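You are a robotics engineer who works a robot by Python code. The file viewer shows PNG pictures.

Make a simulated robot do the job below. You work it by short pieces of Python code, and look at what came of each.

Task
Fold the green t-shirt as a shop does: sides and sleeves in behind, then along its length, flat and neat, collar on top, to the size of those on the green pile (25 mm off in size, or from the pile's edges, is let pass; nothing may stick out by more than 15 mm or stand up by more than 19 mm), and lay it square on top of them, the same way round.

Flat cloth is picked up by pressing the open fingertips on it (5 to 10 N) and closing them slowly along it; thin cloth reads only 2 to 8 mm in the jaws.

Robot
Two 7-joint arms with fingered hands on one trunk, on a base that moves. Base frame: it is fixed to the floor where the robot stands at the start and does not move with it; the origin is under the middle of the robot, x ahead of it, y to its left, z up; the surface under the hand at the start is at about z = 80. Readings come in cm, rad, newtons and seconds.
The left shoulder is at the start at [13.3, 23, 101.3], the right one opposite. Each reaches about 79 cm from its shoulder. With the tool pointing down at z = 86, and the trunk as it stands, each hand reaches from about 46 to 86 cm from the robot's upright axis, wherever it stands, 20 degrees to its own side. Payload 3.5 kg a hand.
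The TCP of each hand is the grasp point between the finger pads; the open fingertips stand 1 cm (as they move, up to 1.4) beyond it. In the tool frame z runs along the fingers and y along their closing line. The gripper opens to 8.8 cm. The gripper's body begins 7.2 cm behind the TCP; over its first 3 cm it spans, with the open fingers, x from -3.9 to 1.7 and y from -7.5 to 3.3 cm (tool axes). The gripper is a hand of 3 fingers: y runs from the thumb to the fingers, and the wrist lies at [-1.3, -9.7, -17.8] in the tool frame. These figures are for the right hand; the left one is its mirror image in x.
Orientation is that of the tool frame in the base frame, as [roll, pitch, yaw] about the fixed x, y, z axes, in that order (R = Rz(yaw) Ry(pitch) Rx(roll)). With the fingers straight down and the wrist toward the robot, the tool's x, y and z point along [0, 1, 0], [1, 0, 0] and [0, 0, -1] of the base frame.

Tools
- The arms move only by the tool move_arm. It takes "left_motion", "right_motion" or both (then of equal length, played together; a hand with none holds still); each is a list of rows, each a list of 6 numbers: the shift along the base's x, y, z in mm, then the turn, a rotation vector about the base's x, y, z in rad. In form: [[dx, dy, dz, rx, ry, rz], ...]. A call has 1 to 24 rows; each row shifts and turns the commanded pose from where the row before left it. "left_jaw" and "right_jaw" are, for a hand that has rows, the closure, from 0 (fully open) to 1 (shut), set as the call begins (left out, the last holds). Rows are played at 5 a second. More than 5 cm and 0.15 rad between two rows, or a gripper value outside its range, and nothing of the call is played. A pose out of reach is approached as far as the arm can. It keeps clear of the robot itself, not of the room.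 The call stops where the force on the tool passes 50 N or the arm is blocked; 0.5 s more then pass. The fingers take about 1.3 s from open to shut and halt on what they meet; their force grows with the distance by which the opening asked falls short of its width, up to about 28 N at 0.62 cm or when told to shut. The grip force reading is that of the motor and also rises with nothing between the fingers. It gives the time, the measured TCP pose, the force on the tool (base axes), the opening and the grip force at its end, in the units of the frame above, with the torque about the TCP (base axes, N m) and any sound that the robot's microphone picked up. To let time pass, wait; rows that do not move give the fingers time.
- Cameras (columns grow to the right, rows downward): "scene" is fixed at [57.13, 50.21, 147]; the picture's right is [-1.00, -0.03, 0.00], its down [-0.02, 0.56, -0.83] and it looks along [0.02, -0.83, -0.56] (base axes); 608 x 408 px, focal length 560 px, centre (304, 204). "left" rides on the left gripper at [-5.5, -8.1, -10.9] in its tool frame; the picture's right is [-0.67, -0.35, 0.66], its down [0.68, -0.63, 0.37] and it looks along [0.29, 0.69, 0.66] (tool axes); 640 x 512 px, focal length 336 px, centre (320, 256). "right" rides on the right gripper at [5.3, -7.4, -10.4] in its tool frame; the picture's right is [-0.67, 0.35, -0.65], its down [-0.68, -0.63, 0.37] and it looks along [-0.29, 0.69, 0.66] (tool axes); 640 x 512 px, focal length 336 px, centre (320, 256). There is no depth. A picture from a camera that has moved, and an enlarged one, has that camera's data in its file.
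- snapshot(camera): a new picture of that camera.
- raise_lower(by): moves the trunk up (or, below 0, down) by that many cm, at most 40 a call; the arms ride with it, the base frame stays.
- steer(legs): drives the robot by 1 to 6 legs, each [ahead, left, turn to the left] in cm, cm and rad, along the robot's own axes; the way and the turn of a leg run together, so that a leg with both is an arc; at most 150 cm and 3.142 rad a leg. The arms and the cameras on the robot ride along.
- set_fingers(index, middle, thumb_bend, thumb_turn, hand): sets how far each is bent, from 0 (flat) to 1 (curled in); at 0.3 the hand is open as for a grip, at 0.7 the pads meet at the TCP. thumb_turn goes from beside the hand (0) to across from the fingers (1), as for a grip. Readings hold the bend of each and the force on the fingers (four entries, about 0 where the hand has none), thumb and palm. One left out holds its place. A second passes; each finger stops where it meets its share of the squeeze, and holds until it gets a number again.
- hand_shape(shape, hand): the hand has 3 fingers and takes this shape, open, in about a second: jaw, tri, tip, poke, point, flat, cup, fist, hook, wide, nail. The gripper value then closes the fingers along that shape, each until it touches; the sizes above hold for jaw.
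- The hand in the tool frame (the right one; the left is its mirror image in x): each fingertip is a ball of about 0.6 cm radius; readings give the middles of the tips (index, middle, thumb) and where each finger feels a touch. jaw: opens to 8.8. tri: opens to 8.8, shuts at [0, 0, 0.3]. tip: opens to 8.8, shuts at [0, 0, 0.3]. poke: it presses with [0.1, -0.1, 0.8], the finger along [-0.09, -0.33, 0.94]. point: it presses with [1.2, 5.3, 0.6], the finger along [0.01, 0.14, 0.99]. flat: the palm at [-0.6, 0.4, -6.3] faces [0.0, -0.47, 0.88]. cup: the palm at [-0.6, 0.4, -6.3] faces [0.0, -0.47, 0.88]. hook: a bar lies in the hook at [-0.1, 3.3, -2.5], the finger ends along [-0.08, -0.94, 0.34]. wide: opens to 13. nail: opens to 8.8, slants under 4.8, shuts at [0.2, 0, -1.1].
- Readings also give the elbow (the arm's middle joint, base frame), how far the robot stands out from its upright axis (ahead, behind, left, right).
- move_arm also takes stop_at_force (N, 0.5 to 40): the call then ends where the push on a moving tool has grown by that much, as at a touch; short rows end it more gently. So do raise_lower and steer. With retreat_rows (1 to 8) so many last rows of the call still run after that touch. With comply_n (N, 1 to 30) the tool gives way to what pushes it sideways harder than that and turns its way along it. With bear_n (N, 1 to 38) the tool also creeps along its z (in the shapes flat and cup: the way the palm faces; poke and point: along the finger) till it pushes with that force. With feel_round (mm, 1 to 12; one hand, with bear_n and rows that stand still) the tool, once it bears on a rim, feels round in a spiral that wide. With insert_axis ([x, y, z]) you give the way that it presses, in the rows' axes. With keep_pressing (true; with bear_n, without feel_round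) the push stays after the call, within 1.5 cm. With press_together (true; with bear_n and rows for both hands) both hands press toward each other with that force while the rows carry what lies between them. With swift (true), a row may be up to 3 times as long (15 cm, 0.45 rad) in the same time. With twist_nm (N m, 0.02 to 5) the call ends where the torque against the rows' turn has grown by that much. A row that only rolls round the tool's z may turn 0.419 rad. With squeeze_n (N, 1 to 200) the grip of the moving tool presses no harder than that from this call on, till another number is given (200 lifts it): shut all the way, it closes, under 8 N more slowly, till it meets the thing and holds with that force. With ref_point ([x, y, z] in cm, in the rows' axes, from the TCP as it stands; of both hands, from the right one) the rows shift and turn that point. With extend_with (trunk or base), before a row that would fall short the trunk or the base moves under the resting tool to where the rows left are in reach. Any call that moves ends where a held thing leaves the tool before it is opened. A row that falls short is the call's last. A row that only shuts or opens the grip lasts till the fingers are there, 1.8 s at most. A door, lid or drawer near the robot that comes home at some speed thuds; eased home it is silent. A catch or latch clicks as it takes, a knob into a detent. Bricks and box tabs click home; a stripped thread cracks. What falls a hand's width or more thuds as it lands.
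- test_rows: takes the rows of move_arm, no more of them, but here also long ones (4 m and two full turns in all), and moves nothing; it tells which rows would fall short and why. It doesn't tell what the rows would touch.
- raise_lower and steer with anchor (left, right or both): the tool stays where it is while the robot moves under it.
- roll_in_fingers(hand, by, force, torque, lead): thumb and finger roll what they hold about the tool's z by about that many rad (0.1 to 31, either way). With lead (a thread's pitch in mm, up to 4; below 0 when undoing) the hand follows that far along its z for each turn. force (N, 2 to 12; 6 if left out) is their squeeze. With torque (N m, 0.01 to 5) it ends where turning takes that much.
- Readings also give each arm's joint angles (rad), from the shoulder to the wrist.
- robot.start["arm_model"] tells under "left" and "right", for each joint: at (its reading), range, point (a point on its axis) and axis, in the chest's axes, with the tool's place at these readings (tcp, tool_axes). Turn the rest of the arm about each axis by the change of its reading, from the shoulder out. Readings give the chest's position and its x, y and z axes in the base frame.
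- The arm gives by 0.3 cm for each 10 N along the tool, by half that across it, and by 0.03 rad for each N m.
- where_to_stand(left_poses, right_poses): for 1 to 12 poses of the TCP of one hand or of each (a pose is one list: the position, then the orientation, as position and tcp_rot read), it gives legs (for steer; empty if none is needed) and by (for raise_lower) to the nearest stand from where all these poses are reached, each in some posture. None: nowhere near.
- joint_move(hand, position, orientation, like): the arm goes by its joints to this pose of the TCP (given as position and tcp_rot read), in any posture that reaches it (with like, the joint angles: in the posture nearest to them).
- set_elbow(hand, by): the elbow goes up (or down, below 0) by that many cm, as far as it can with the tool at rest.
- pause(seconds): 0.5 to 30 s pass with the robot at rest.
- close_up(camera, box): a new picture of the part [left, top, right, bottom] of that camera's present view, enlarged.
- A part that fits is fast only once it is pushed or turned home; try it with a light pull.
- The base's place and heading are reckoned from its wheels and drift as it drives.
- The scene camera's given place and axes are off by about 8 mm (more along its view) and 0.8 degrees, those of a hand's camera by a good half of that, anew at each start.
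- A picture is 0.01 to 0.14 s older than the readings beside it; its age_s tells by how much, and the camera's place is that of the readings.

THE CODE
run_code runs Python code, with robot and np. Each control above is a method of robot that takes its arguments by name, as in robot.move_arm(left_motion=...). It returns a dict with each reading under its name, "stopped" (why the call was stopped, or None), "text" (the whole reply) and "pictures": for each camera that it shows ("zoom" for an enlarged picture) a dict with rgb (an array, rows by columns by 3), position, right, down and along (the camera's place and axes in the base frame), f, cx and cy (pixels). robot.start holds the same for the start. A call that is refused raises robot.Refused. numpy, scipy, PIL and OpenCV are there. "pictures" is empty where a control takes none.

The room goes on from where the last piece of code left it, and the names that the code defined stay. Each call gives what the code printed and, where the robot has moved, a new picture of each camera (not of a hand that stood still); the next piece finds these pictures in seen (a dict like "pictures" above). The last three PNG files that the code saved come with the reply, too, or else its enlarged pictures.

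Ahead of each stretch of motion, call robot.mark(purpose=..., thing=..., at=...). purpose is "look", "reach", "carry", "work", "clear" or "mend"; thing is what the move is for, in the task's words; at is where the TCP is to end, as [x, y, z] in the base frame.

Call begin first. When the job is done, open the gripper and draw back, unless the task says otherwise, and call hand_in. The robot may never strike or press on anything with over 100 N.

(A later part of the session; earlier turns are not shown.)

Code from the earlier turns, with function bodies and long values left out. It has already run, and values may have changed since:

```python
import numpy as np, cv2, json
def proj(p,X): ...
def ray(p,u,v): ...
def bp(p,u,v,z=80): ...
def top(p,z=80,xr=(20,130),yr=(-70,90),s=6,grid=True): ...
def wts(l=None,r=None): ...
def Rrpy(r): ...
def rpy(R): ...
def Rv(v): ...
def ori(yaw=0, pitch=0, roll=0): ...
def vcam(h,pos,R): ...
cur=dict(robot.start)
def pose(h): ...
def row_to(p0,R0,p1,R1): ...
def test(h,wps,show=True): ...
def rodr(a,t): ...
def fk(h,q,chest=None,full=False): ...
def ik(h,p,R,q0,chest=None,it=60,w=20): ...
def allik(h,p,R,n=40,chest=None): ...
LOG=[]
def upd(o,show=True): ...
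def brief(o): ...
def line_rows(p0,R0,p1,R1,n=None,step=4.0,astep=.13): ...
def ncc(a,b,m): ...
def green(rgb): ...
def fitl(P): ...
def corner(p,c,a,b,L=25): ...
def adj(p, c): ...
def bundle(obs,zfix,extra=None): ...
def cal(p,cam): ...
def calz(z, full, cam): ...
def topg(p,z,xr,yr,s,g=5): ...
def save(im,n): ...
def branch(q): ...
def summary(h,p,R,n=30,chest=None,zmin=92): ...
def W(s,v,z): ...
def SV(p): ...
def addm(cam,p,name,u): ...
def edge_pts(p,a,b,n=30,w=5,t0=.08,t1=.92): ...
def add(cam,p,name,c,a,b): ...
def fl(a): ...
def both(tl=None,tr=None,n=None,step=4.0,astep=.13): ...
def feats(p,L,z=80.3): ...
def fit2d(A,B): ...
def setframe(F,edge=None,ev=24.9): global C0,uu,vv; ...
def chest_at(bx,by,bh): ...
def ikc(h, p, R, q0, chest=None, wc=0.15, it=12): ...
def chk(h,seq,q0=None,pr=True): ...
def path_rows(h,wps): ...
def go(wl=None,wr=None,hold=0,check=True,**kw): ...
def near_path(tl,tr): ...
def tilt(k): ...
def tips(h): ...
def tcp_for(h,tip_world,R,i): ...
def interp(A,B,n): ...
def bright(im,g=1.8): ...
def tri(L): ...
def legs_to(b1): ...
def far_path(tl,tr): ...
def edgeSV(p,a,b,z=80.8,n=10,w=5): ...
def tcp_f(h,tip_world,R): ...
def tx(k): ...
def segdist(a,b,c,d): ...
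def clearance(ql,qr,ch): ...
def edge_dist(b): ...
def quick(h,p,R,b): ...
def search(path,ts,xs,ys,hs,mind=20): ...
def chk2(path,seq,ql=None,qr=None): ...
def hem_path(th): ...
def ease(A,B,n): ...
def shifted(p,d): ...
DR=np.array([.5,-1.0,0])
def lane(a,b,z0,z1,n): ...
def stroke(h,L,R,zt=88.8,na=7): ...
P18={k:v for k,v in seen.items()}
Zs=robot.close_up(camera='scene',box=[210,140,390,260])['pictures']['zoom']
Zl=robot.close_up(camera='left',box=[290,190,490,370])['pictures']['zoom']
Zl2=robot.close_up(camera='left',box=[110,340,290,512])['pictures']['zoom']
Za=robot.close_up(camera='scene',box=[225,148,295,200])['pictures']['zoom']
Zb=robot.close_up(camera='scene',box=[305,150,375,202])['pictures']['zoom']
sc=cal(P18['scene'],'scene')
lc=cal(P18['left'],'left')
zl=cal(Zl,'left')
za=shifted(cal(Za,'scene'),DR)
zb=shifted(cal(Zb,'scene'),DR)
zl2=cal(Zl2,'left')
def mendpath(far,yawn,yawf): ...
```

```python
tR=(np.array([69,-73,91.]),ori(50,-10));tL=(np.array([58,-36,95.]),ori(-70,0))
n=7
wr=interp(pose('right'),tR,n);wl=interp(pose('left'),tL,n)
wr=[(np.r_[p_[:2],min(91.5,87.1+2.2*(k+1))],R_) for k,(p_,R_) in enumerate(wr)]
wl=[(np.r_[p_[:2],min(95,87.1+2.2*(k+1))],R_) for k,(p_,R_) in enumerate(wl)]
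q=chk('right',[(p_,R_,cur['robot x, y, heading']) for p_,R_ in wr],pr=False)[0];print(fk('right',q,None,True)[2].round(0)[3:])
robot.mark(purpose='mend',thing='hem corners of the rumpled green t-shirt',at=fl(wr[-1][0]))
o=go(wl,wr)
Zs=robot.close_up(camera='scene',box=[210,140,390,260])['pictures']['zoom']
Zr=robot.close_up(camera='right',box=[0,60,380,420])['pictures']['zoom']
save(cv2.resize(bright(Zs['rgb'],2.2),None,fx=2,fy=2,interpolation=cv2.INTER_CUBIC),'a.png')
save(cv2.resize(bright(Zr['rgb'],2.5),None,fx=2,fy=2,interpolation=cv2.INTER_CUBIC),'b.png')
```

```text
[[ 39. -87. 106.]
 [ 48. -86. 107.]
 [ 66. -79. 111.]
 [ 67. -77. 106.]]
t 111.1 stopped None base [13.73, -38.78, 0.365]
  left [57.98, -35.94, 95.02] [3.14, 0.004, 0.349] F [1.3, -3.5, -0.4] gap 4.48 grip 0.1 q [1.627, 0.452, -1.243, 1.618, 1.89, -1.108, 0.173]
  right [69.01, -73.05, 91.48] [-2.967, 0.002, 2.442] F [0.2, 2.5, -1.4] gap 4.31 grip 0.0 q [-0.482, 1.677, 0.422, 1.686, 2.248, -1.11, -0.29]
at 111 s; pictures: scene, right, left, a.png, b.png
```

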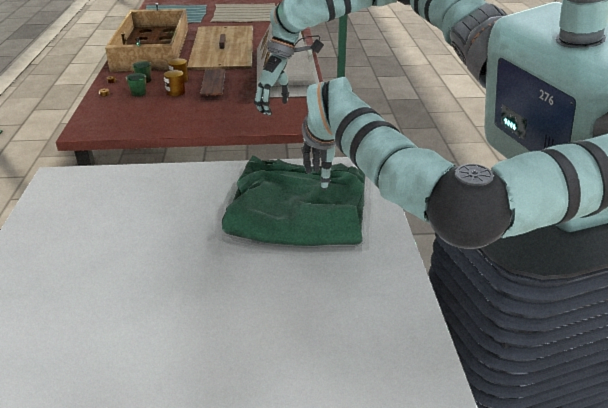

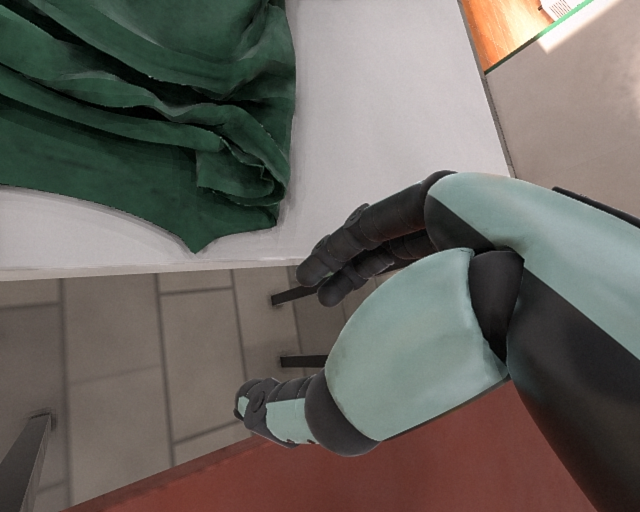

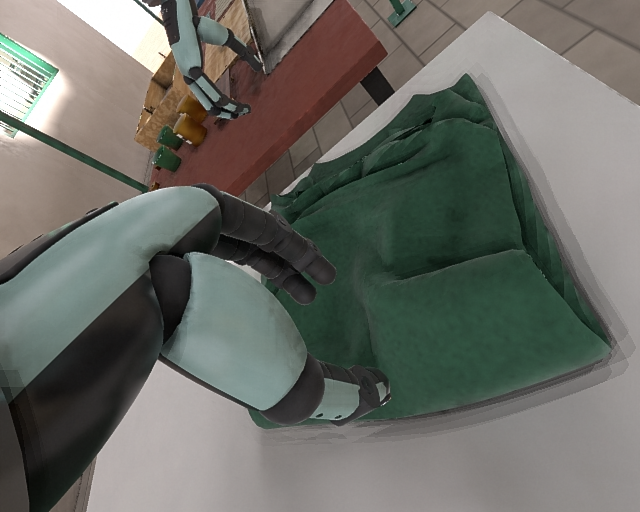

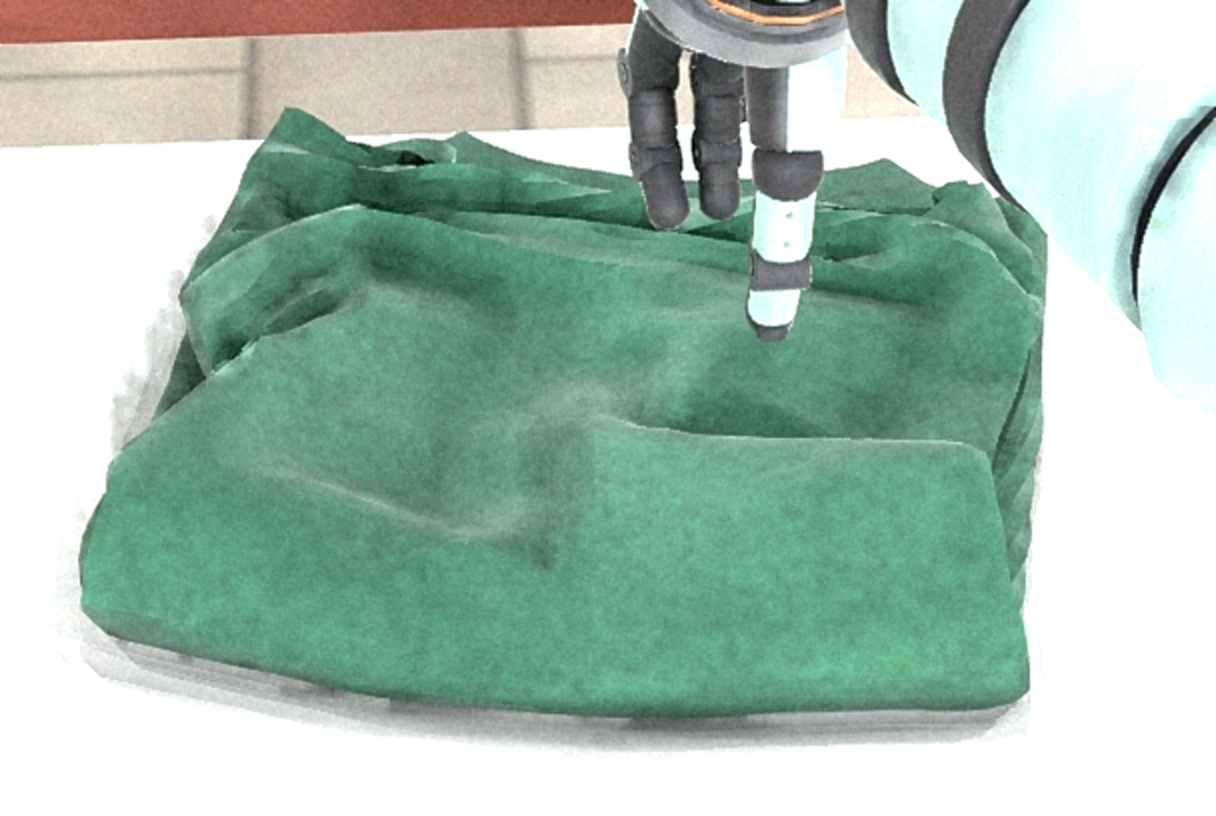

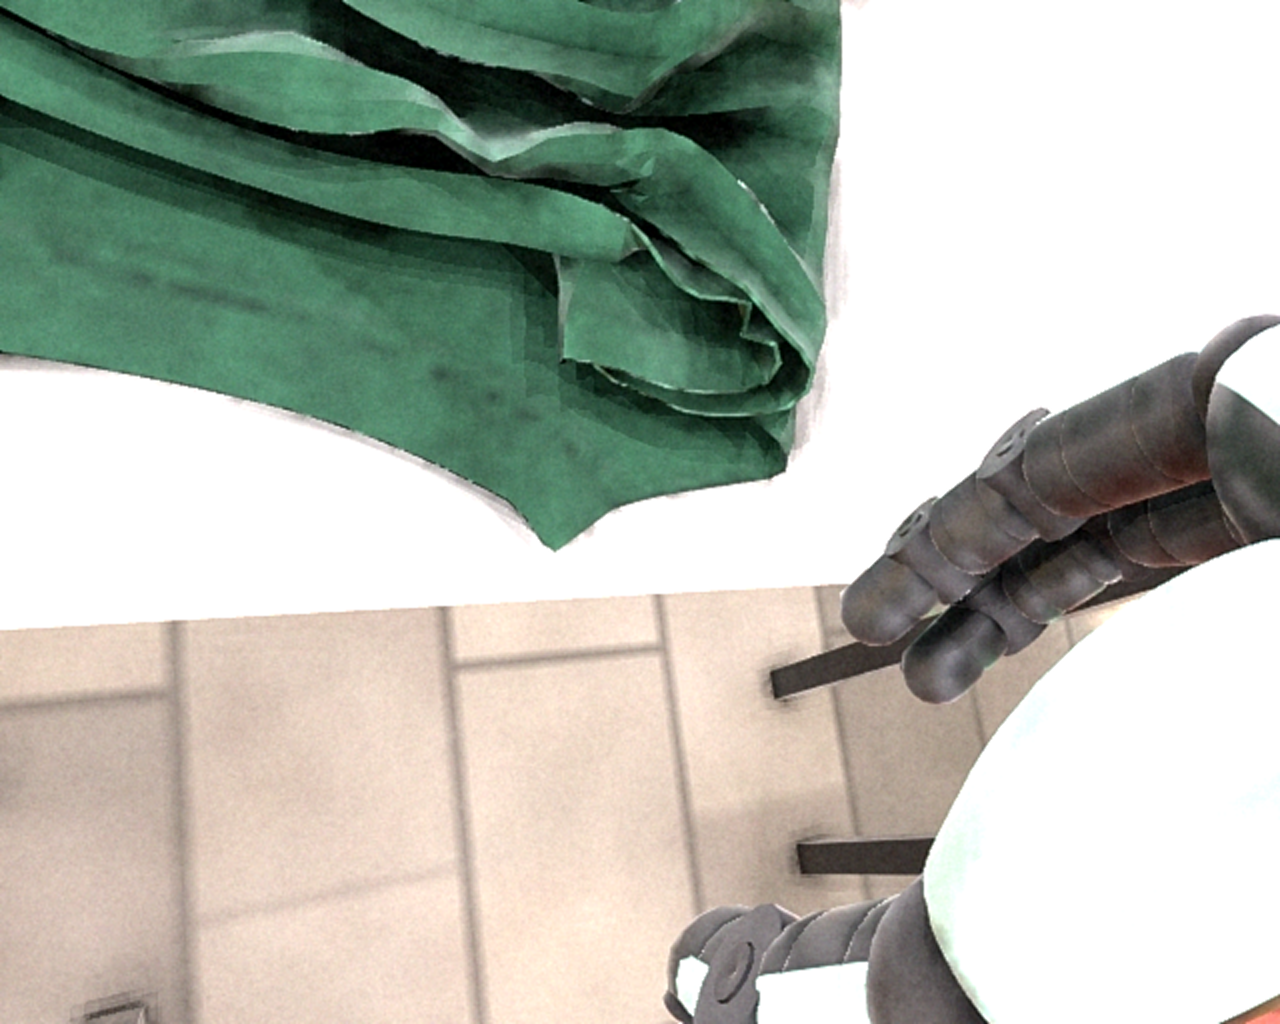

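```python
P19={k:v for k,v in seen.items()};Zs19=Zs;Zr19=Zr
zs=shifted(cal(Zs,'scene'),DR);zr=cal(Zr,'right')
for nme,a,b in(('apex top',(290,108),(825,320)),('flap corner',(457,150),(565,358)),('collar F',(463,131),(556,548)),('back band end',(445,165),(630,228))):
    X,r_=tri([(zs,np.array(a)/2),(zr,np.array(b)/2)]);print(nme,X.round(1),r_)
robot.mark(purpose='mend',thing='hem corners of the rumpled green t-shirt',at=[48,-69,89])
o=go(None,interp(pose('right'),(np.array([58,-72,91.]),ori(50,-10)),3))
bC=(10,-41,-.36)
o=upd(robot.steer(legs=legs_to(bC),anchor='both'))
assert o['stopped'] is None
tR=(np.array([47,-67,88.5]),ori(45,0));tL=(np.array([72.5,-57,90.]),ori(-62,0))
o=go(interp(pose('left'),tL,7),interp(pose('right'),tR,7))
```

```text
apex top [ 73.3 -61.3  84.4] [0.02, 0.02]
flap corner [ 67.7 -62.6  82.1] [0.06, 0.06]
collar F [ 67.9 -66.7  80.6] [0.01, 0.01]
back band end [ 68.3 -59.7  83.4] [0.4, 0.4]
t 112.1 stopped None base [13.73, -38.78, 0.365]
  left [57.92, -35.96, 95.05] [3.14, 0.004, 0.349] F [1.3, -2.9, 0.7] gap 4.48 grip 0.0 q [1.627, 0.45, -1.243, 1.614, 1.892, -1.11, 0.171]
  right [57.92, -71.98, 91.12] [-2.969, 0.007, 2.443] F [0.6, 0.9, -1.5] gap 4.31 grip 0.0 q [-0.822, 1.318, 0.84, 2.122, 2.023, -1.257, -0.056]
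t 116.3 stopped None base [11.3, -40.29, -0.065]
  left [57.76, -36.08, 95.03] [3.136, 0.0, 0.346] F [-0.7, -2.7, -0.1] gap 4.48 grip 0.2 q [1.452, 1.086, -1.206, 2.04, 1.759, -1.025, 0.401]
  right [57.76, -72.05, 91.04] [-2.964, -0.002, 2.443] F [0.9, 0.6, -0.5] gap 4.31 grip 0.0 q [-0.923, 2.478, 0.679, 1.742, 2.653, -0.602, -0.614]
t 118.2 stopped None base [11.3, -40.29, -0.063]
  left [72.56, -57.02, 89.97] [-3.138, 0.0, 0.487] F [0.6, -3.2, -1.0] gap 4.48 grip 0.1 q [1.628, 0.14, -1.187, 0.695, 1.794, -1.037, 0.068]
  right [47.0, -67.02, 88.56] [-3.14, 0.005, 2.36] F [0.2, 0.5, -1.8] gap 4.31 grip 0.0 q [-0.565, 2.505, 0.155, 2.33, 2.14, 0.152, -0.417]
at 118 s; pictures: scene, right, left
```

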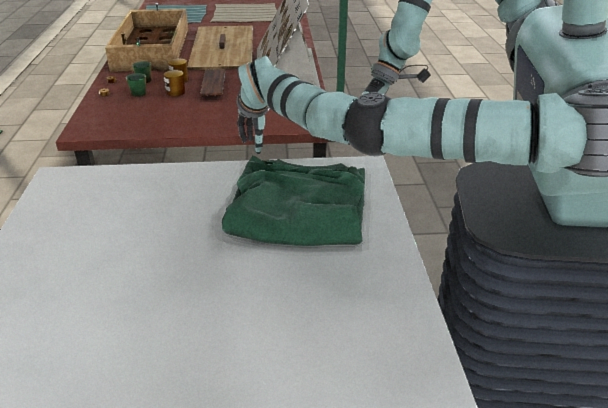

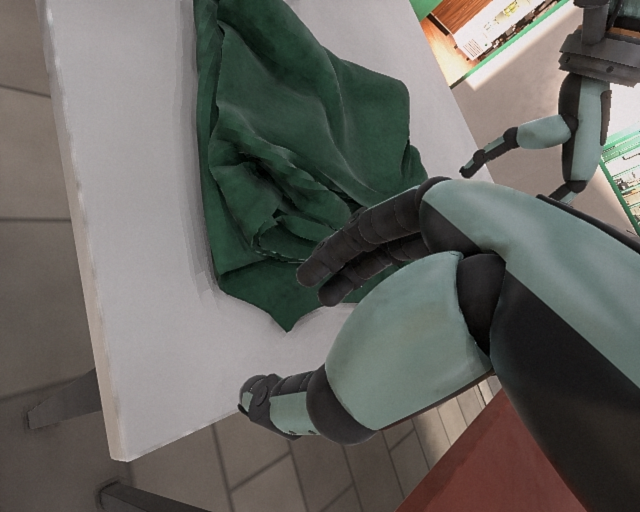

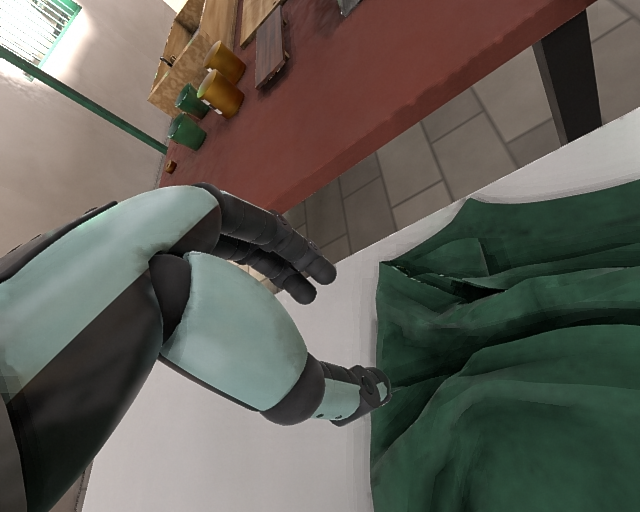

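```python
P20={k:v for k,v in seen.items()}
print([l for l in LOG[-2]['text'].split('\n') if not l.startswith(('left_','right_'))])
print(cur['right_elbow'],cur['left_elbow'])
Zr=robot.close_up(camera='right',box=[180,130,360,340])['pictures']['zoom']
Zl=robot.close_up(camera='left',box=[350,180,570,420])['pictures']['zoom']
Zs=robot.close_up(camera='scene',box=[300,150,375,205])['pictures']['zoom']
Zr20,Zl20,Zs20=Zr,Zl,Zs
for n_,z_ in(('a',Zr),('b',Zl),('c',Zs)): save(cv2.resize(bright(z_['rgb'],2.4),None,fx=2,fy=2,interpolation=cv2.INTER_CUBIC),n_+'.png')
```

```text
['time_s: 116.3', 'trunk travel left (down, up): [-20.9, 24.5]', 'robot x, y, heading: [11.3, -40.29, -0.065]', 'stands out: [53.0, 26.0, 49.0, 51.0]', 'chest position: [13.67, -40.25, 113.17]', 'chest axes: [[0.9851, -0.0577, -0.1619], [0.0585, 0.9983, 0.0005], [0.1616, -0.01, 0.9868]]', 'cut short: leg 1']
[29.0, -83.9, 131.2] [49.3, -26.8, 110.0]
at 118 s; pictures: a.png, b.png, c.png
```

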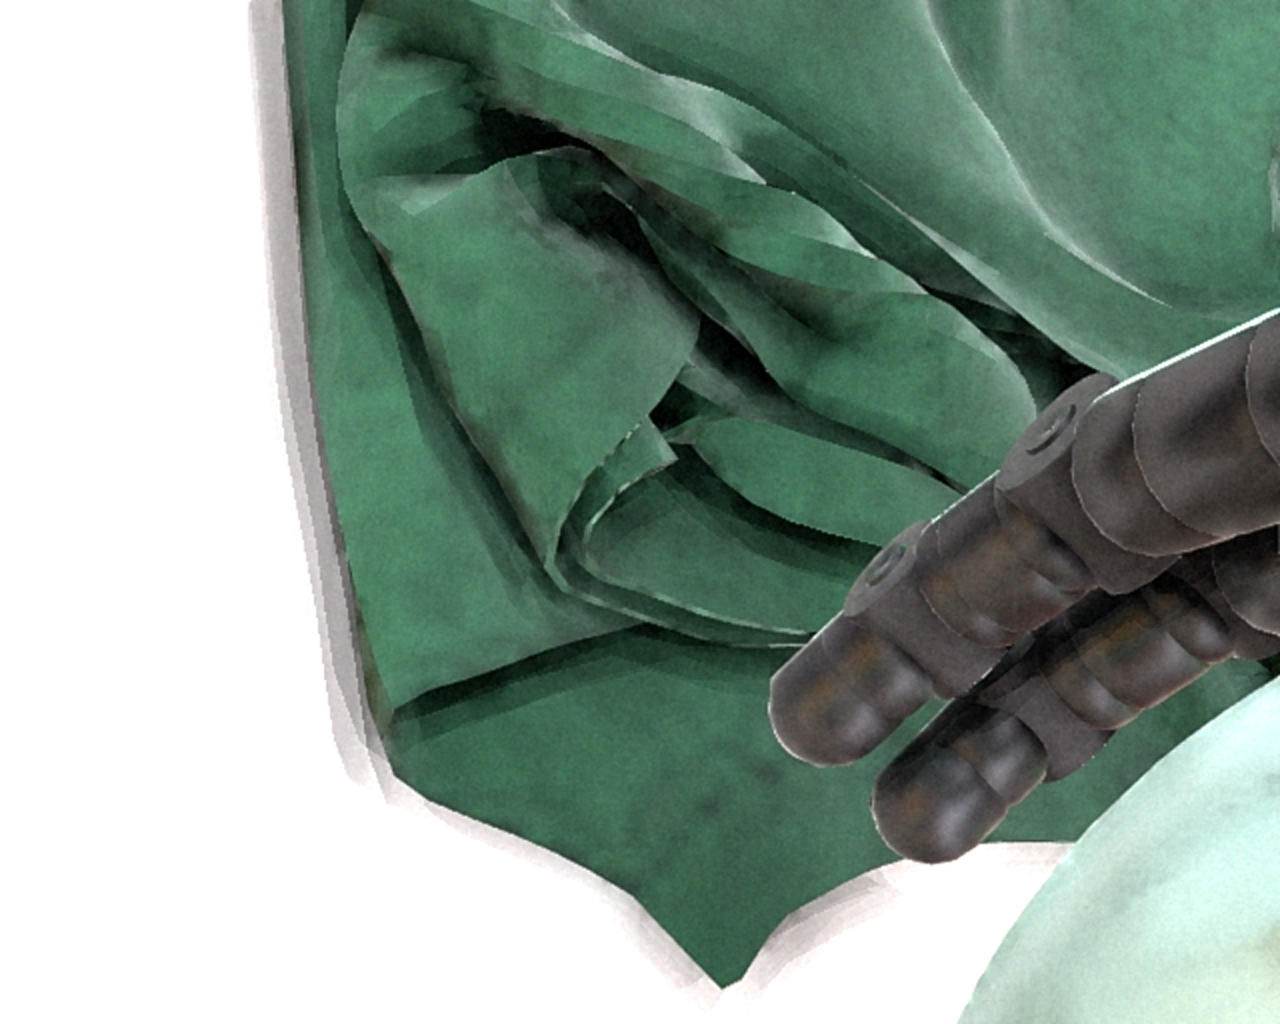

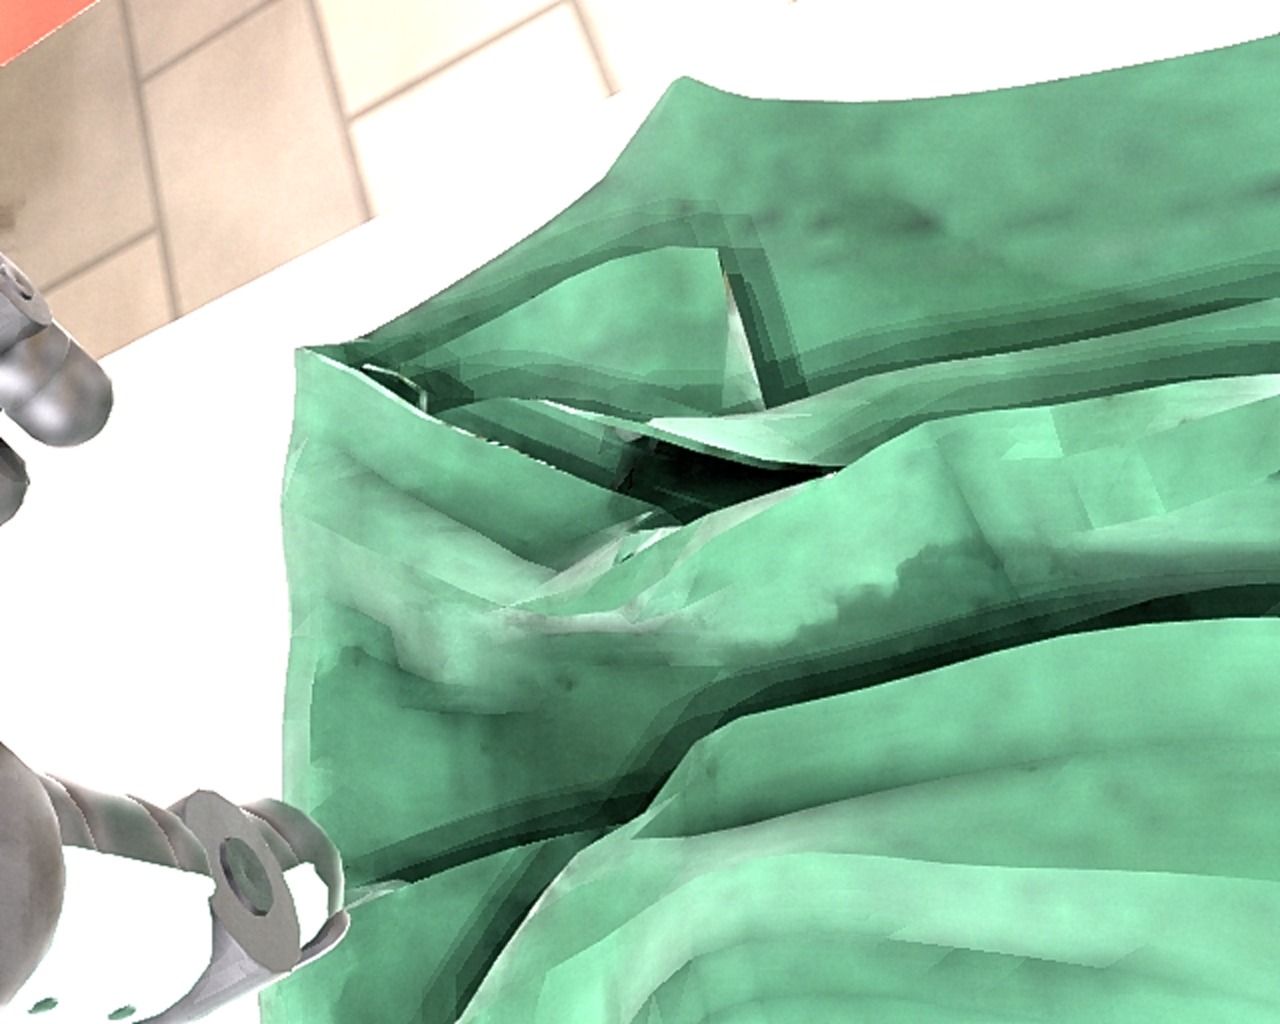

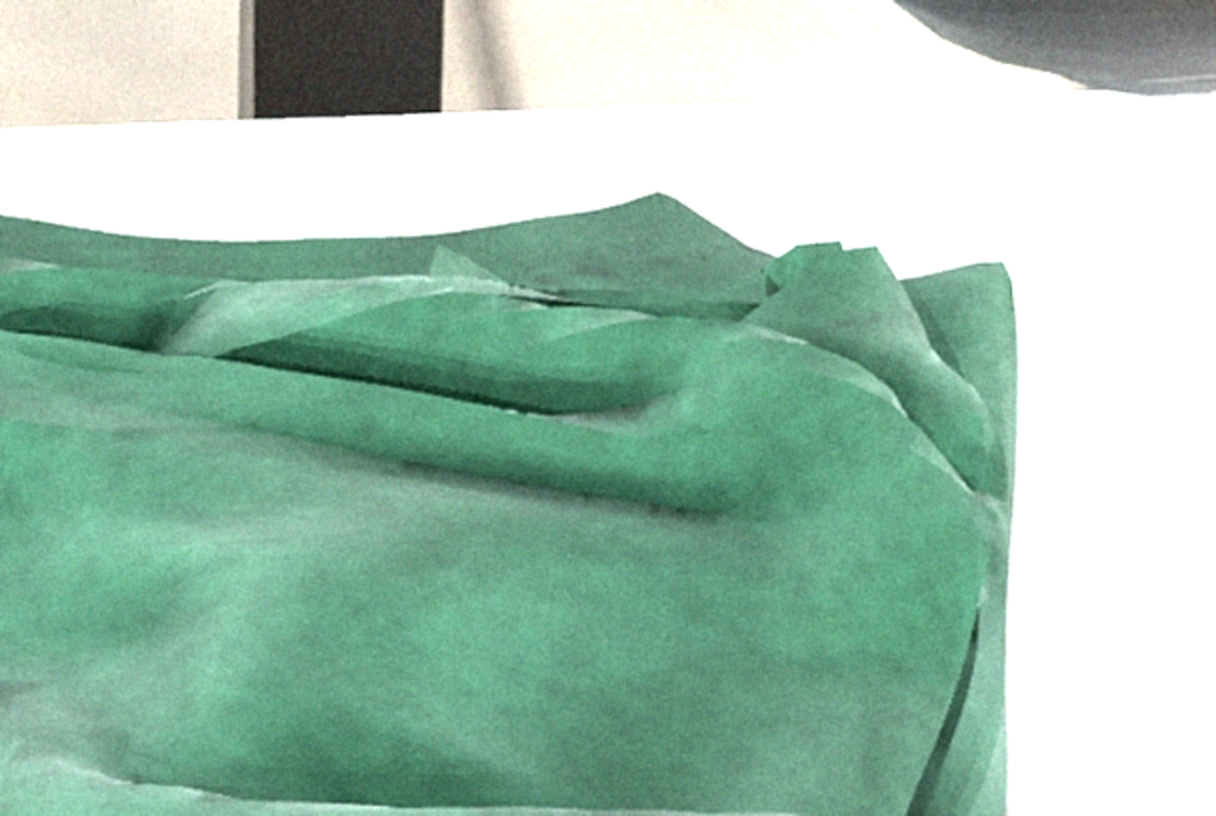

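```python
zr=cal(Zr20,'right');zl=cal(Zl20,'left');zs0=cal(Zs20,'scene')
print(Zr20['rgb'].shape,Zl20['rgb'].shape,Zs20['rgb'].shape)
print('collar N',bp(zs0,329,96.5,80.4).round(1),bp(zr,361,495,80.4).round(1))
print('collar F',bp(cal(Zs19,'scene'),231.5,65.5,80.5).round(1),bp(zl,342,38,80.5).round(1))
print('table corner',bp(cal(P20['scene'],'scene'),383.5,155.5,80.08).round(1),bp(cal(P20['right'],'right'),123,455,80.08).round(1))
DRn=bp(zr,361,495,80.4)-bp(zs0,329,96.5,80.4);DRf=bp(zl,342,38,80.5)-bp(cal(Zs19,'scene'),231.5,65.5,80.5);print(DRn,DRf)
zs=shifted(zs0,DRn)
for nme,a,b in(('near apex',(877,247),(548,565)),('near top',(838,243),(650,415)),('inner end',(768,258),(678,458)),('shoulder',(1003,263),(392,715))):
    X,r_=tri([(zs,np.array(a)/2),(zr,np.array(b)/2)]);print(nme,X.round(1),r_)
for z in (81,82,83): print(z,[bp(zr,u/2,v/2,z).round(1).tolist() for u,v in((548,565),(650,415),(700,330),(470,420),(360,220),(700,630))])
print('near flap corner',bp(zs,219,122.5,81.3).round(1))
zsf=shifted(cal(Zs19,'scene'),DRf)
for nme,a,b in(('far apex',(290,108),(298,348)),('far flap corner',(457,150),(718,250))):
    X,r_=tri([(zsf,np.array(a)/2),(zl,np.array(b)/2)]);print(nme,X.round(1),r_)
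```

```text
(512, 640, 3) (512, 640, 3) (408, 608, 3)
collar N [ 52.6 -64.5  80.4] [ 52.4 -65.6  80.4]
collar F [ 67.4 -65.8  80.5] [ 68.1 -66.9  80.5]
table corner [ 42.2 -69.   80.1] [ 42.3 -69.8  80.1]
[-0.22538161 -1.15770696  0.        ] [ 0.68878985 -1.18434026  0.        ]
near apex [ 49.2 -60.3  82.6] [0.01, 0.01]
near top [ 50.1 -58.6  83.8] [0.22, 0.22]
inner end [ 51.  -58.9  83.3] [0.09, 0.09]
shoulder [ 47.3 -61.9  81.5] [0.14, 0.14]
81 [[50.3, -59.6, 81.0], [52.6, -57.0, 81.0], [54.0, -55.2, 81.0], [49.5, -57.5, 81.0], [48.3, -54.5, 81.0], [52.8, -60.5, 81.0]]
82 [[49.6, -60.1, 82.0], [51.8, -57.6, 82.0], [53.1, -55.9, 82.0], [48.8, -58.1, 82.0], [47.7, -55.3, 82.0], [51.9, -60.9, 82.0]]
83 [[48.9, -60.5, 83.0], [51.0, -58.2, 83.0], [52.2, -56.6, 83.0], [48.2, -58.6, 83.0], [47.1, -56.0, 83.0], [51.1, -61.3, 83.0]]
near flap corner [ 55.9 -62.4  81.3]
far apex [ 73.6 -62.6  83.8] [0.02, 0.02]
far flap corner [ 68.  -62.9  82.1] [0.01, 0.01]
at 118 s; pictures: none, as the robot has not moved
```

```python
gR=(np.array([49.6,-58.3,82.7]),ori(24,8));gL=(np.array([72.9,-61.6,82.75]),ori(-50,-8))
def open_path(th):
    a=np.radians(th);c=np.cos(a)
    z=82.6+28*(0.6*np.sin(a)+0.4*(1-np.sqrt(c*c+.01)+.005))
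    k=np.clip(th/70,0,1);kk=np.clip((th-40)/130,0,1)
    yR=-30-28.3*c;yL=-31-30.6*c
    T=tx(-20*kk)
    return dict(right=(np.array([49.8-2.3*k-3*kk,yR,z]),T@ori(24+71*k,8*(1-k))),left=(np.array([72.7+3*k-3*kk,yL,z]),T@ori(-50-35*k,-8*(1-k))))
qr0=ikc('right',*pose('right'),[0.3,1.5,-.4,2.2,1.7,-1,.4])[0];print(qr0.round(2),fk('right',qr0,None,True)[2][3])
for b in((13,-44,-.28),(12,-42,-.35)):
    print(b,edge_dist(b));ql,qr=chk2(open_path,[(0,b),(0,b),(30,b),(60,b),(90,b)],qr=qr0)
for b in((12,-8,-.2),(11,-5,-.3)):
    print(b,edge_dist(b));chk2(open_path,[(90,b),(90,b),(120,b),(150,b),(180,b)],ql,qr)
```

```text
[ 0.25  1.44 -0.27  2.37  1.58 -1.05  0.35] [ 19.95265739 -94.19268598 107.97648747]
(13, -44, -0.28) 26.5765
0 [ 13.   -44.    -0.28] L err 0.0 m 0.81 [ 1.5  0.4 -1.3  1.   1.5 -1.1  0.7] ez 107 | R err 0.0 m 0.23 [ 0.6  0.7 -0.8  2.3  0.8 -1.5  1.1] ez 90 | clear 23
0 [ 13.   -44.    -0.28] L err 0.0 m 0.80 [ 1.4  0.4 -1.3  1.   1.5 -1.1  0.7] ez 106 | R err 0.0 m 0.23 [ 0.6  0.7 -0.8  2.3  0.8 -1.5  1. ] ez 90 | clear 23
30 [ 13.   -44.    -0.28] L err 0.0 m 1.01 [ 1.5  0.6 -1.1  1.2  1.7 -1.3  0.4] ez 109 | R err 0.0 m 0.24 [ 1.   0.7 -0.8  2.3  1.5 -1.5  0.7] ez 99 | clear 25
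60 [ 13.   -44.    -0.28] L err 0.0 m 0.74 [ 1.4  0.9 -0.8  1.4  2.1 -1.5 -0. ] ez 111 | R err 0.0 m 0.54 [ 1.5  0.5 -0.9  2.   2.  -1.6  0.5] ez 110 | clear 27
90 [ 13.   -44.    -0.28] L err 0.0 m 0.38 [ 1.2  1.2 -0.4  1.4  2.5 -1.9 -0.1] ez 111 | R err 0.0 m 0.49 [ 2.   0.1 -1.   1.4  2.2 -1.6  0.3] ez 120 | clear 24
(12, -42, -0.35) 27.3655
0 [ 12.   -42.    -0.35] L err 0.0 m 0.85 [ 1.5  0.4 -1.3  1.   1.5 -1.1  0.7] ez 107 | R err 0.0 m 0.31 [ 0.7  0.7 -0.9  2.2  0.9 -1.4  1. ] ez 91 | clear 23
0 [ 12.   -42.    -0.35] L err 0.0 m 0.84 [ 1.4  0.4 -1.2  1.   1.5 -1.1  0.7] ez 106 | R err 0.0 m 0.31 [ 0.7  0.7 -0.9  2.2  0.9 -1.4  1. ] ez 91 | clear 23
30 [ 12.   -42.    -0.35] L err 0.0 m 1.05 [ 1.5  0.7 -1.1  1.2  1.7 -1.3  0.4] ez 109 | R err 0.0 m 0.33 [ 1.1  0.7 -0.9  2.2  1.5 -1.4  0.6] ez 101 | clear 25
60 [ 12.   -42.    -0.35] L err 0.0 m 0.75 [ 1.4  1.  -0.8  1.4  2.1 -1.5  0. ] ez 112 | R err 0.0 m 0.61 [ 1.6  0.5 -0.9  1.9  2.1 -1.5  0.3] ez 111 | clear 27
90 [ 12.   -42.    -0.35] L err 0.0 m 0.38 [ 1.1  1.2 -0.4  1.4  2.5 -1.8 -0.1] ez 112 | R err 0.0 m 0.47 [ 2.   0.1 -1.   1.4  2.3 -1.6  0.3] ez 120 | clear 25
(12, -8, -0.2) 23.863500000000002
90 [12.  -8.  -0.2] L err 1.2 m 0.20 [ 1.9  0.1 -0.7  0.2  2.  -1.5 -0.4] ez 119 | R err 0.0 m 0.13 [ 1.5  1.2 -0.7  2.   2.7 -1.9 -0. ] ez 117 | clear 26
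90 [12.  -8.  -0.2] L err 1.2 m 0.21 [ 1.9  0.1 -0.7  0.2  2.  -1.4 -0.4] ez 119 | R err 0.0 m 0.13 [ 1.5  1.2 -0.7  2.   2.7 -1.8 -0. ] ez 117 | clear 26
120 [12.  -8.  -0.2] L err 0.0 m 0.86 [ 1.4  0.6 -0.6  1.2  2.  -1.5 -0.2] ez 107 | R err 0.0 m 0.43 [ 1.6  0.8 -1.   2.1  2.3 -1.6  0.3] ez 115 | clear 28
150 [12.  -8.  -0.2] L err 0.0 m 0.80 [ 1.   0.7 -0.4  1.3  2.1 -1.5 -0.4] ez 99 | R err 0.0 m 0.60 [ 1.6  0.4 -1.2  1.9  1.9 -1.5  0.4] ez 110 | clear 28
180 [12.  -8.  -0.2] L err 0.0 m 0.80 [ 0.8  0.7 -0.3  1.2  2.1 -1.4 -0.8] ez 94 | R err 0.0 m 0.59 [ 1.5  0.2 -1.4  1.7  1.7 -1.5  0.4] ez 104 | clear 25
(11, -5, -0.3) 24.5495
90 [11.  -5.  -0.3] L err 1.2 m 0.10 [ 1.9  0.1 -0.6  0.1  2.  -1.4 -0.4] ez 120 | R err 0.0 m 0.10 [ 1.5  1.1 -0.8  1.9  2.8 -2.  -0.1] ez 116 | clear 26
90 [11.  -5.  -0.3] L err 1.3 m 0.10 [ 1.9  0.1 -0.7  0.1  2.  -1.4 -0.4] ez 120 | R err 0.0 m 0.10 [ 1.5  1.1 -0.8  1.9  2.8 -2.  -0.1] ez 116 | clear 26
120 [11.  -5.  -0.3] L err 5.2 m 0.03 [ 1.8  0.3 -0.3  0.1  1.9 -1.8 -0.6] ez 118 | R err 0.0 m 0.51 [ 1.6  0.7 -1.   2.   2.3 -1.7  0.2] ez 114 | clear 23
150 [11.  -5.  -0.3] L err 7.5 m 0.03 [ 1.5  0.5 -0.1  0.1  2.  -1.9 -0.9] ez 111 | R err 0.0 m 0.66 [ 1.6  0.4 -1.2  1.8  2.  -1.6  0.3] ez 109 | clear 21
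180 [11.  -5.  -0.3] L err 6.1 m 0.03 [ 1.3  0.5 -0.1  0.1  2.1 -1.8 -1.2] ez 104 | R err 0.0 m 0.57 [ 1.4  0.2 -1.4  1.7  1.7 -1.5  0.2] ez 104 | clear 21
at 118 s; pictures: none, as the robot has not moved
```

```python
robot.mark(purpose='mend',thing='hem corners of the rumpled green t-shirt',at=fl(gR[0]))
o=upd(robot.set_elbow(hand='right',by=-20));print(cur['right_elbow'])
o=upd(robot.steer(legs=legs_to((12.5,-43,-.3)),anchor='both'));print([l for l in o['text'].split('\n') if 'cut' in l])
o=go(interp(pose('left'),(gL[0]+[0,0,4.3],gL[1]),3),interp(pose('right'),(gR[0]+[0,0,4.3],gR[1]),3))
```

```text
t 119.0 stopped None base [11.3, -40.29, -0.063]
  left [72.58, -57.08, 89.96] [-3.14, -0.002, 0.487] F [0.4, -3.1, -1.3] gap 4.48 grip 0.1 q [1.627, 0.136, -1.189, 0.691, 1.792, -1.031, 0.065]
  right [47.01, -67.05, 88.52] [-3.138, 0.005, 2.36] F [0.6, -0.6, -2.3] gap 4.31 grip 0.2 q [-0.593, 2.456, 0.199, 2.327, 2.452, 0.108, -0.731]
[28.5, -85.0, 130.4]
t 120.4 stopped None base [11.96, -40.93, -0.146]
  left [72.63, -57.2, 89.94] [-3.14, -0.005, 0.483] F [0.1, -2.0, -0.5] gap 4.48 grip 0.1 q [1.562, 0.37, -1.227, 1.007, 1.7, -1.019, 0.267]
  right [46.96, -67.16, 88.54] [-3.14, 0.005, 2.353] F [0.9, 0.9, -0.8] gap 4.31 grip 0.1 q [-0.693, 2.571, 0.361, 2.281, 2.452, 0.117, -0.679]
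['cut short: leg 1']
right hand would fall short: row 1, 2, 3 (row 1: joint 2, 5 at its end (1 is at the shoulder); short by 1.9 cm and 0.07 rad; another posture of the arm reaches the last pose; with extend_with the robot looks for a place from which the rows are in reach)
left fingertips at the last pose, as now bent (base frame): [[74.2, -64.0, 86.4], [75.3, -63.1, 86.4], [71.0, -59.3, 87.2]]
right fingertips at the last pose, as now bent (base frame): [[52.0, -56.7, 87.1], [52.6, -58.0, 87.1], [47.0, -59.5, 86.3]]
Traceback (most recent call last):
  File "code75", line 5, in <module>
    o=go(interp(pose('left'),(gL[0]+[0,0,4.3],gL[1]),3),interp(pose('right'),(gR[0]+[0,0,4.3],gR[1]),3))
  File "code28", line 14, in go
    if 'fall short' in t: print(t);raise RuntimeError('reach')
                                   ^^^^^^^^^^^^^^^^^^^^^^^^^^^
RuntimeError: reach
at 120 s; pictures: scene
```

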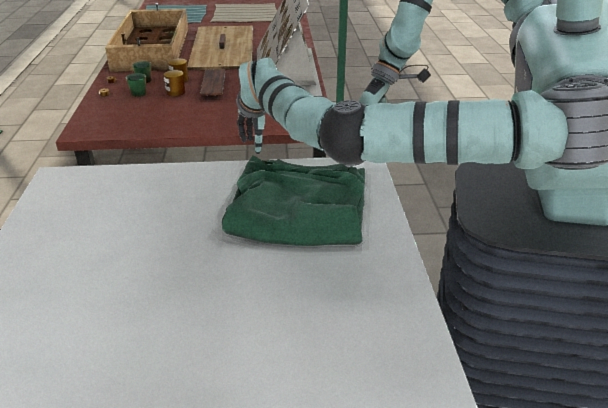

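```python
q0=np.array(cur['right_joint angles'])
for tp in([48.5,-61,90],[47,-64,91]):
  cands=[a for a in allik('right',tp,gR[1],60) if a[1][4]>0 and a[1][5]<0 and 100<a[2][2]<116]
  for a in cands[:8:3]:
    pts=np.array([fk('right',q0+(a[1]-q0)*t_)[0] for t_ in np.linspace(0,1,9)])
    print(tp,round(a[0],2),a[1].round(2),a[2].round(0),pts.round(0).tolist())
```

```text
at 120 s; pictures: none, as the robot has not moved
```

```python
for tp,R_ in(([48.5,-61,90],gR[1]),([49.6,-60,90],ori(35,0)),([50,-60,90],ori(45,0))):
  print(tp)
  A_=[a for a in allik('right',tp,R_,60) if a[1][4]>0 and a[1][5]<0]
  A_.sort(key=lambda a:a[2][2])
  for a in A_[::max(1,len(A_)//5)]:
    pts=np.array([fk('right',q0+(a[1]-q0)*t_)[0] for t_ in np.linspace(0,1,7)])
    print(round(a[0],2),a[1].round(2),a[2].round(0),pts.round(0).astype(int).tolist())
```

```text
[48.5, -61, 90]
0.03 [-1.12  2.49  0.95  2.41  0.54 -0.78  1.93] [ 30. -88. 124.] [[47, -67, 89], [43, -65, 88], [41, -64, 87], [40, -64, 87], [42, -64, 86], [45, -63, 87], [49, -61, 90]]
0.03 [-1.02  2.54  0.84  2.41  0.47 -0.75  2.04] [ 30. -87. 126.] [[47, -67, 89], [43, -65, 88], [41, -64, 87], [41, -64, 87], [42, -64, 86], [45, -63, 87], [48, -61, 90]]
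[49.6, -60, 90]
0.03 [ 0.44 -0.02  0.03  2.36  1.67 -2.83  0.91] [ 26. -65.  84.] [[47, -67, 89], [43, -71, 92], [40, -73, 92], [39, -73, 89], [41, -71, 87], [45, -66, 86], [50, -60, 90]]
0.15 [ 0.44  0.06 -0.01  2.36  1.63 -2.72  0.89] [ 26. -68.  84.] [[47, -67, 89], [44, -71, 92], [40, -73, 92], [39, -73, 89], [41, -71, 87], [45, -66, 87], [50, -60, 90]]
0.12 [ 1.02  1.23 -0.97  2.39  1.3  -1.23  1.05] [ 30. -92. 108.] [[47, -67, 89], [46, -72, 92], [44, -75, 93], [44, -74, 92], [45, -71, 90], [47, -66, 89], [50, -60, 90]]
0.11 [ 1.72  1.32 -1.8   2.4   1.02 -0.81  1.29] [ 32. -90. 121.] [[47, -67, 89], [47, -75, 93], [46, -77, 94], [46, -75, 92], [47, -69, 91], [48, -63, 90], [50, -60, 90]]
0.03 [-1.12  2.54  1.04  2.26  1.   -0.57  1.3 ] [ 31. -87. 125.] [[47, -67, 89], [45, -64, 89], [44, -63, 88], [44, -62, 88], [45, -61, 88], [47, -61, 89], [50, -60, 90]]
0.08 [ 2.28  1.06 -2.48  2.38  0.39 -0.5   1.99] [ 36. -83. 131.] [[47, -67, 89], [47, -76, 94], [47, -77, 94], [48, -71, 92], [48, -62, 90], [48, -57, 89], [50, -60, 90]]
[50, -60, 90]
0.03 [ 0.48  0.05  0.05  2.3   1.85 -2.83  0.85] [ 27. -68.  85.] [[47, -67, 89], [44, -71, 93], [41, -73, 93], [39, -74, 91], [41, -71, 88], [45, -67, 87], [50, -60, 90]]
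0.03 [ 0.48  0.05  0.04  2.3   1.85 -2.83  0.85] [ 27. -68.  85.] [[47, -67, 89], [44, -71, 93], [41, -73, 93], [39, -74, 91], [41, -71, 88], [45, -67, 87], [50, -60, 90]]
0.2 [ 0.72  1.01 -0.57  2.31  1.51 -1.48  0.69] [ 28. -90. 100.] [[47, -67, 89], [46, -72, 92], [44, -74, 93], [44, -74, 92], [45, -71, 90], [47, -66, 89], [50, -60, 90]]
0.17 [ 1.54  1.34 -1.59  2.34  1.25 -0.76  0.85] [ 31. -92. 118.] [[47, -67, 89], [47, -74, 93], [47, -77, 94], [47, -76, 93], [48, -71, 92], [49, -65, 90], [50, -60, 90]]
0.03 [-1.12  2.54  1.02  2.19  1.22 -0.41  0.86] [ 31. -87. 125.] [[47, -67, 89], [46, -65, 89], [45, -63, 89], [46, -62, 89], [46, -61, 89], [48, -60, 89], [50, -60, 90]]
0.03 [-1.11  2.54  1.02  2.19  1.21 -0.41  0.87] [ 31. -87. 125.] [[47, -67, 89], [46, -65, 89], [45, -63, 89], [46, -62, 89], [46, -61, 89], [48, -61, 89], [50, -60, 90]]
0.18 [ 1.98  1.27 -2.11  2.33  0.97 -0.49  1.1 ] [ 33. -88. 125.] [[47, -67, 89], [48, -76, 94], [48, -78, 95], [48, -75, 93], [49, -68, 92], [49, -61, 90], [50, -60, 90]]
at 120 s; pictures: none, as the robot has not moved
```

```python
robot.mark(purpose='mend',thing='hem corners of the rumpled green t-shirt',at=fl(gR[0]))
o=upd(robot.joint_move(hand='right',position=[50,-60,90],orientation=fl(rpy(ori(40,0))),like=[1.0,1.2,-.95,2.33,1.4,-1.25,.85]))
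o=upd(robot.steer(legs=legs_to((11.5,-42.5,-.33)),anchor='both'));print([l for l in o['text'].split('\n') if 'cut' in l])
o=go(interp(pose('left'),(gL[0]+[0,0,4.3],gL[1]),3),interp(pose('right'),(gR[0]+[0,0,4.3],gR[1]),3))
```

```text
t 123.1 stopped None base [11.96, -40.92, -0.146]
  left [72.63, -57.2, 89.96] [-3.14, -0.005, 0.483] F [-0.2, -1.4, -0.1] gap 4.48 grip 0.1 q [1.566, 0.372, -1.227, 1.011, 1.7, -1.023, 0.271]
  right [49.95, -59.92, 90.08] [-3.138, -0.005, 2.271] F [0.9, 1.1, -1.3] gap 4.31 grip 0.1 q [0.99, 1.227, -0.918, 2.372, 1.375, -1.21, 0.895]
t 125.4 stopped None base [11.85, -42.24, -0.331]
  left [72.6, -57.19, 89.93] [-3.142, -0.004, 0.476] F [-0.4, -1.8, 0.1] gap 4.48 grip 0.1 q [1.463, 0.747, -1.243, 1.363, 1.618, -0.993, 0.459]
  right [49.96, -59.97, 90.03] [-3.14, -0.004, 2.262] F [0.5, 0.5, -0.8] gap 4.31 grip 0.1 q [1.159, 0.909, -1.025, 2.185, 1.408, -1.295, 0.84]
[]
t 126.4 stopped None base [11.86, -42.24, -0.33]
  left [72.78, -61.66, 87.05] [-2.999, 0.002, 0.702] F [-0.4, -1.2, -0.2] gap 4.48 grip 0.1 q [1.548, 0.497, -1.328, 1.063, 1.618, -1.129, 0.717]
  right [49.61, -58.33, 87.01] [3.004, 0.0, 1.988] F [1.3, 0.6, -1.5] gap 4.31 grip 0.0 q [0.983, 0.81, -1.044, 2.288, 0.96, -1.421, 1.264]
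at 126 s; pictures: scene, right, left
```

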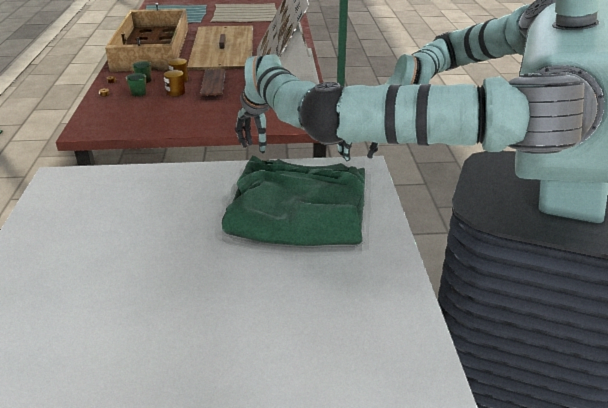

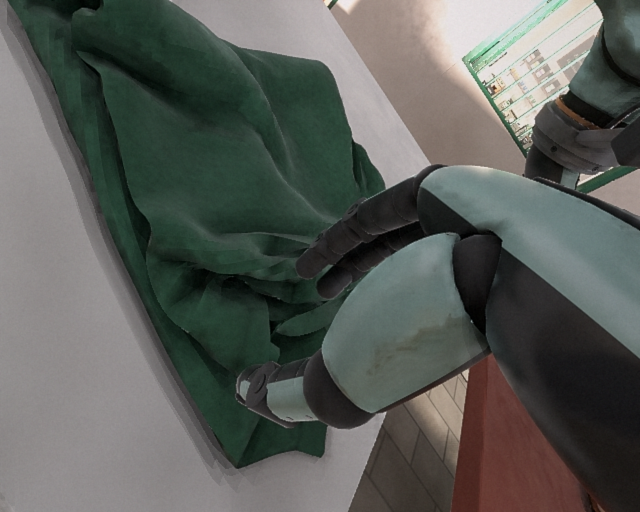

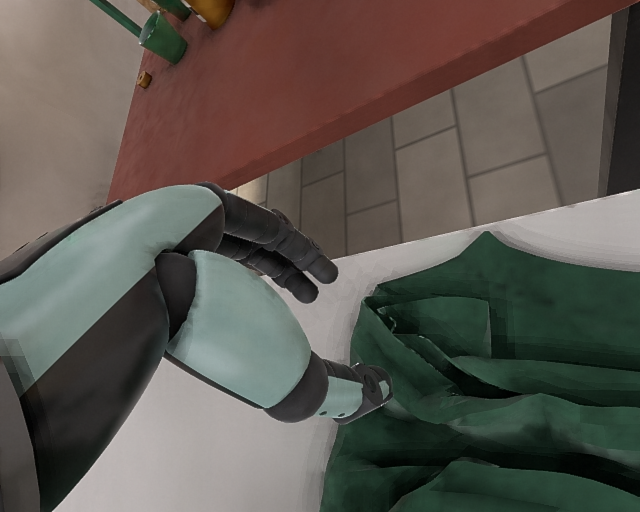

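```python
P21={k:v for k,v in seen.items()}
lc=cal(P21['left'],'left');rc=cal(P21['right'],'right')
dL=bp(lc,487,231,80.5)-bp(zl,342,38,80.5);dRr=bp(rc,322,457,80.4)-bp(zr,361,495,80.4);print(dL.round(2),dRr.round(2))
print('far apex',tri([(shifted(zsf,dL),(145,54)),(lc,(363,299))]))
aL=(gL[0]+dL*np.array([1,1,0]),gL[1]);aR=(gR[0]+dRr*np.array([1,1,0]),gR[1])
robot.mark(purpose='mend',thing='hem corners of the rumpled green t-shirt',at=fl(aR[0]))
o=go(interp(pose('left'),aL,4),interp(pose('right'),aR,4))
print(tips('left').round(1),tips('right').round(1))
Zl=robot.close_up(camera='left',box=[270,220,500,440])['pictures']['zoom']
Zr=robot.close_up(camera='right',box=[170,220,400,440])['pictures']['zoom']
save(np.hstack([bright(Zl['rgb'],2.2),bright(Zr['rgb'],2.2)]),'a.png')
```

```text
[-0.06 -0.33  0.  ] [0.26 0.03 0.  ]
far apex (array([ 73.55923483, -63.10888936,  83.68211889]), [0.0, 0.0])
t 128.4 stopped None base [11.86, -42.24, -0.33]
  left [72.89, -61.92, 82.74] [-3.005, -0.005, 0.692] F [-0.7, -1.3, 0.2] gap 4.48 grip 0.2 q [1.484, 0.436, -1.337, 0.979, 1.548, -1.045, 0.656]
  right [49.88, -58.36, 82.63] [2.998, 0.003, 1.991] F [1.0, 1.1, -0.2] gap 4.31 grip 0.0 q [0.888, 0.78, -1.086, 2.21, 0.806, -1.306, 1.185]
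[[ 74.3 -64.3  82. ]
 [ 75.3 -63.4  82. ]
 [ 71.  -59.6  82.9]] [[ 52.2 -56.8  82.7]
 [ 52.8 -58.   82.7]
 [ 47.2 -59.6  81.9]]
at 128 s; pictures: scene, right, left, a.png
```

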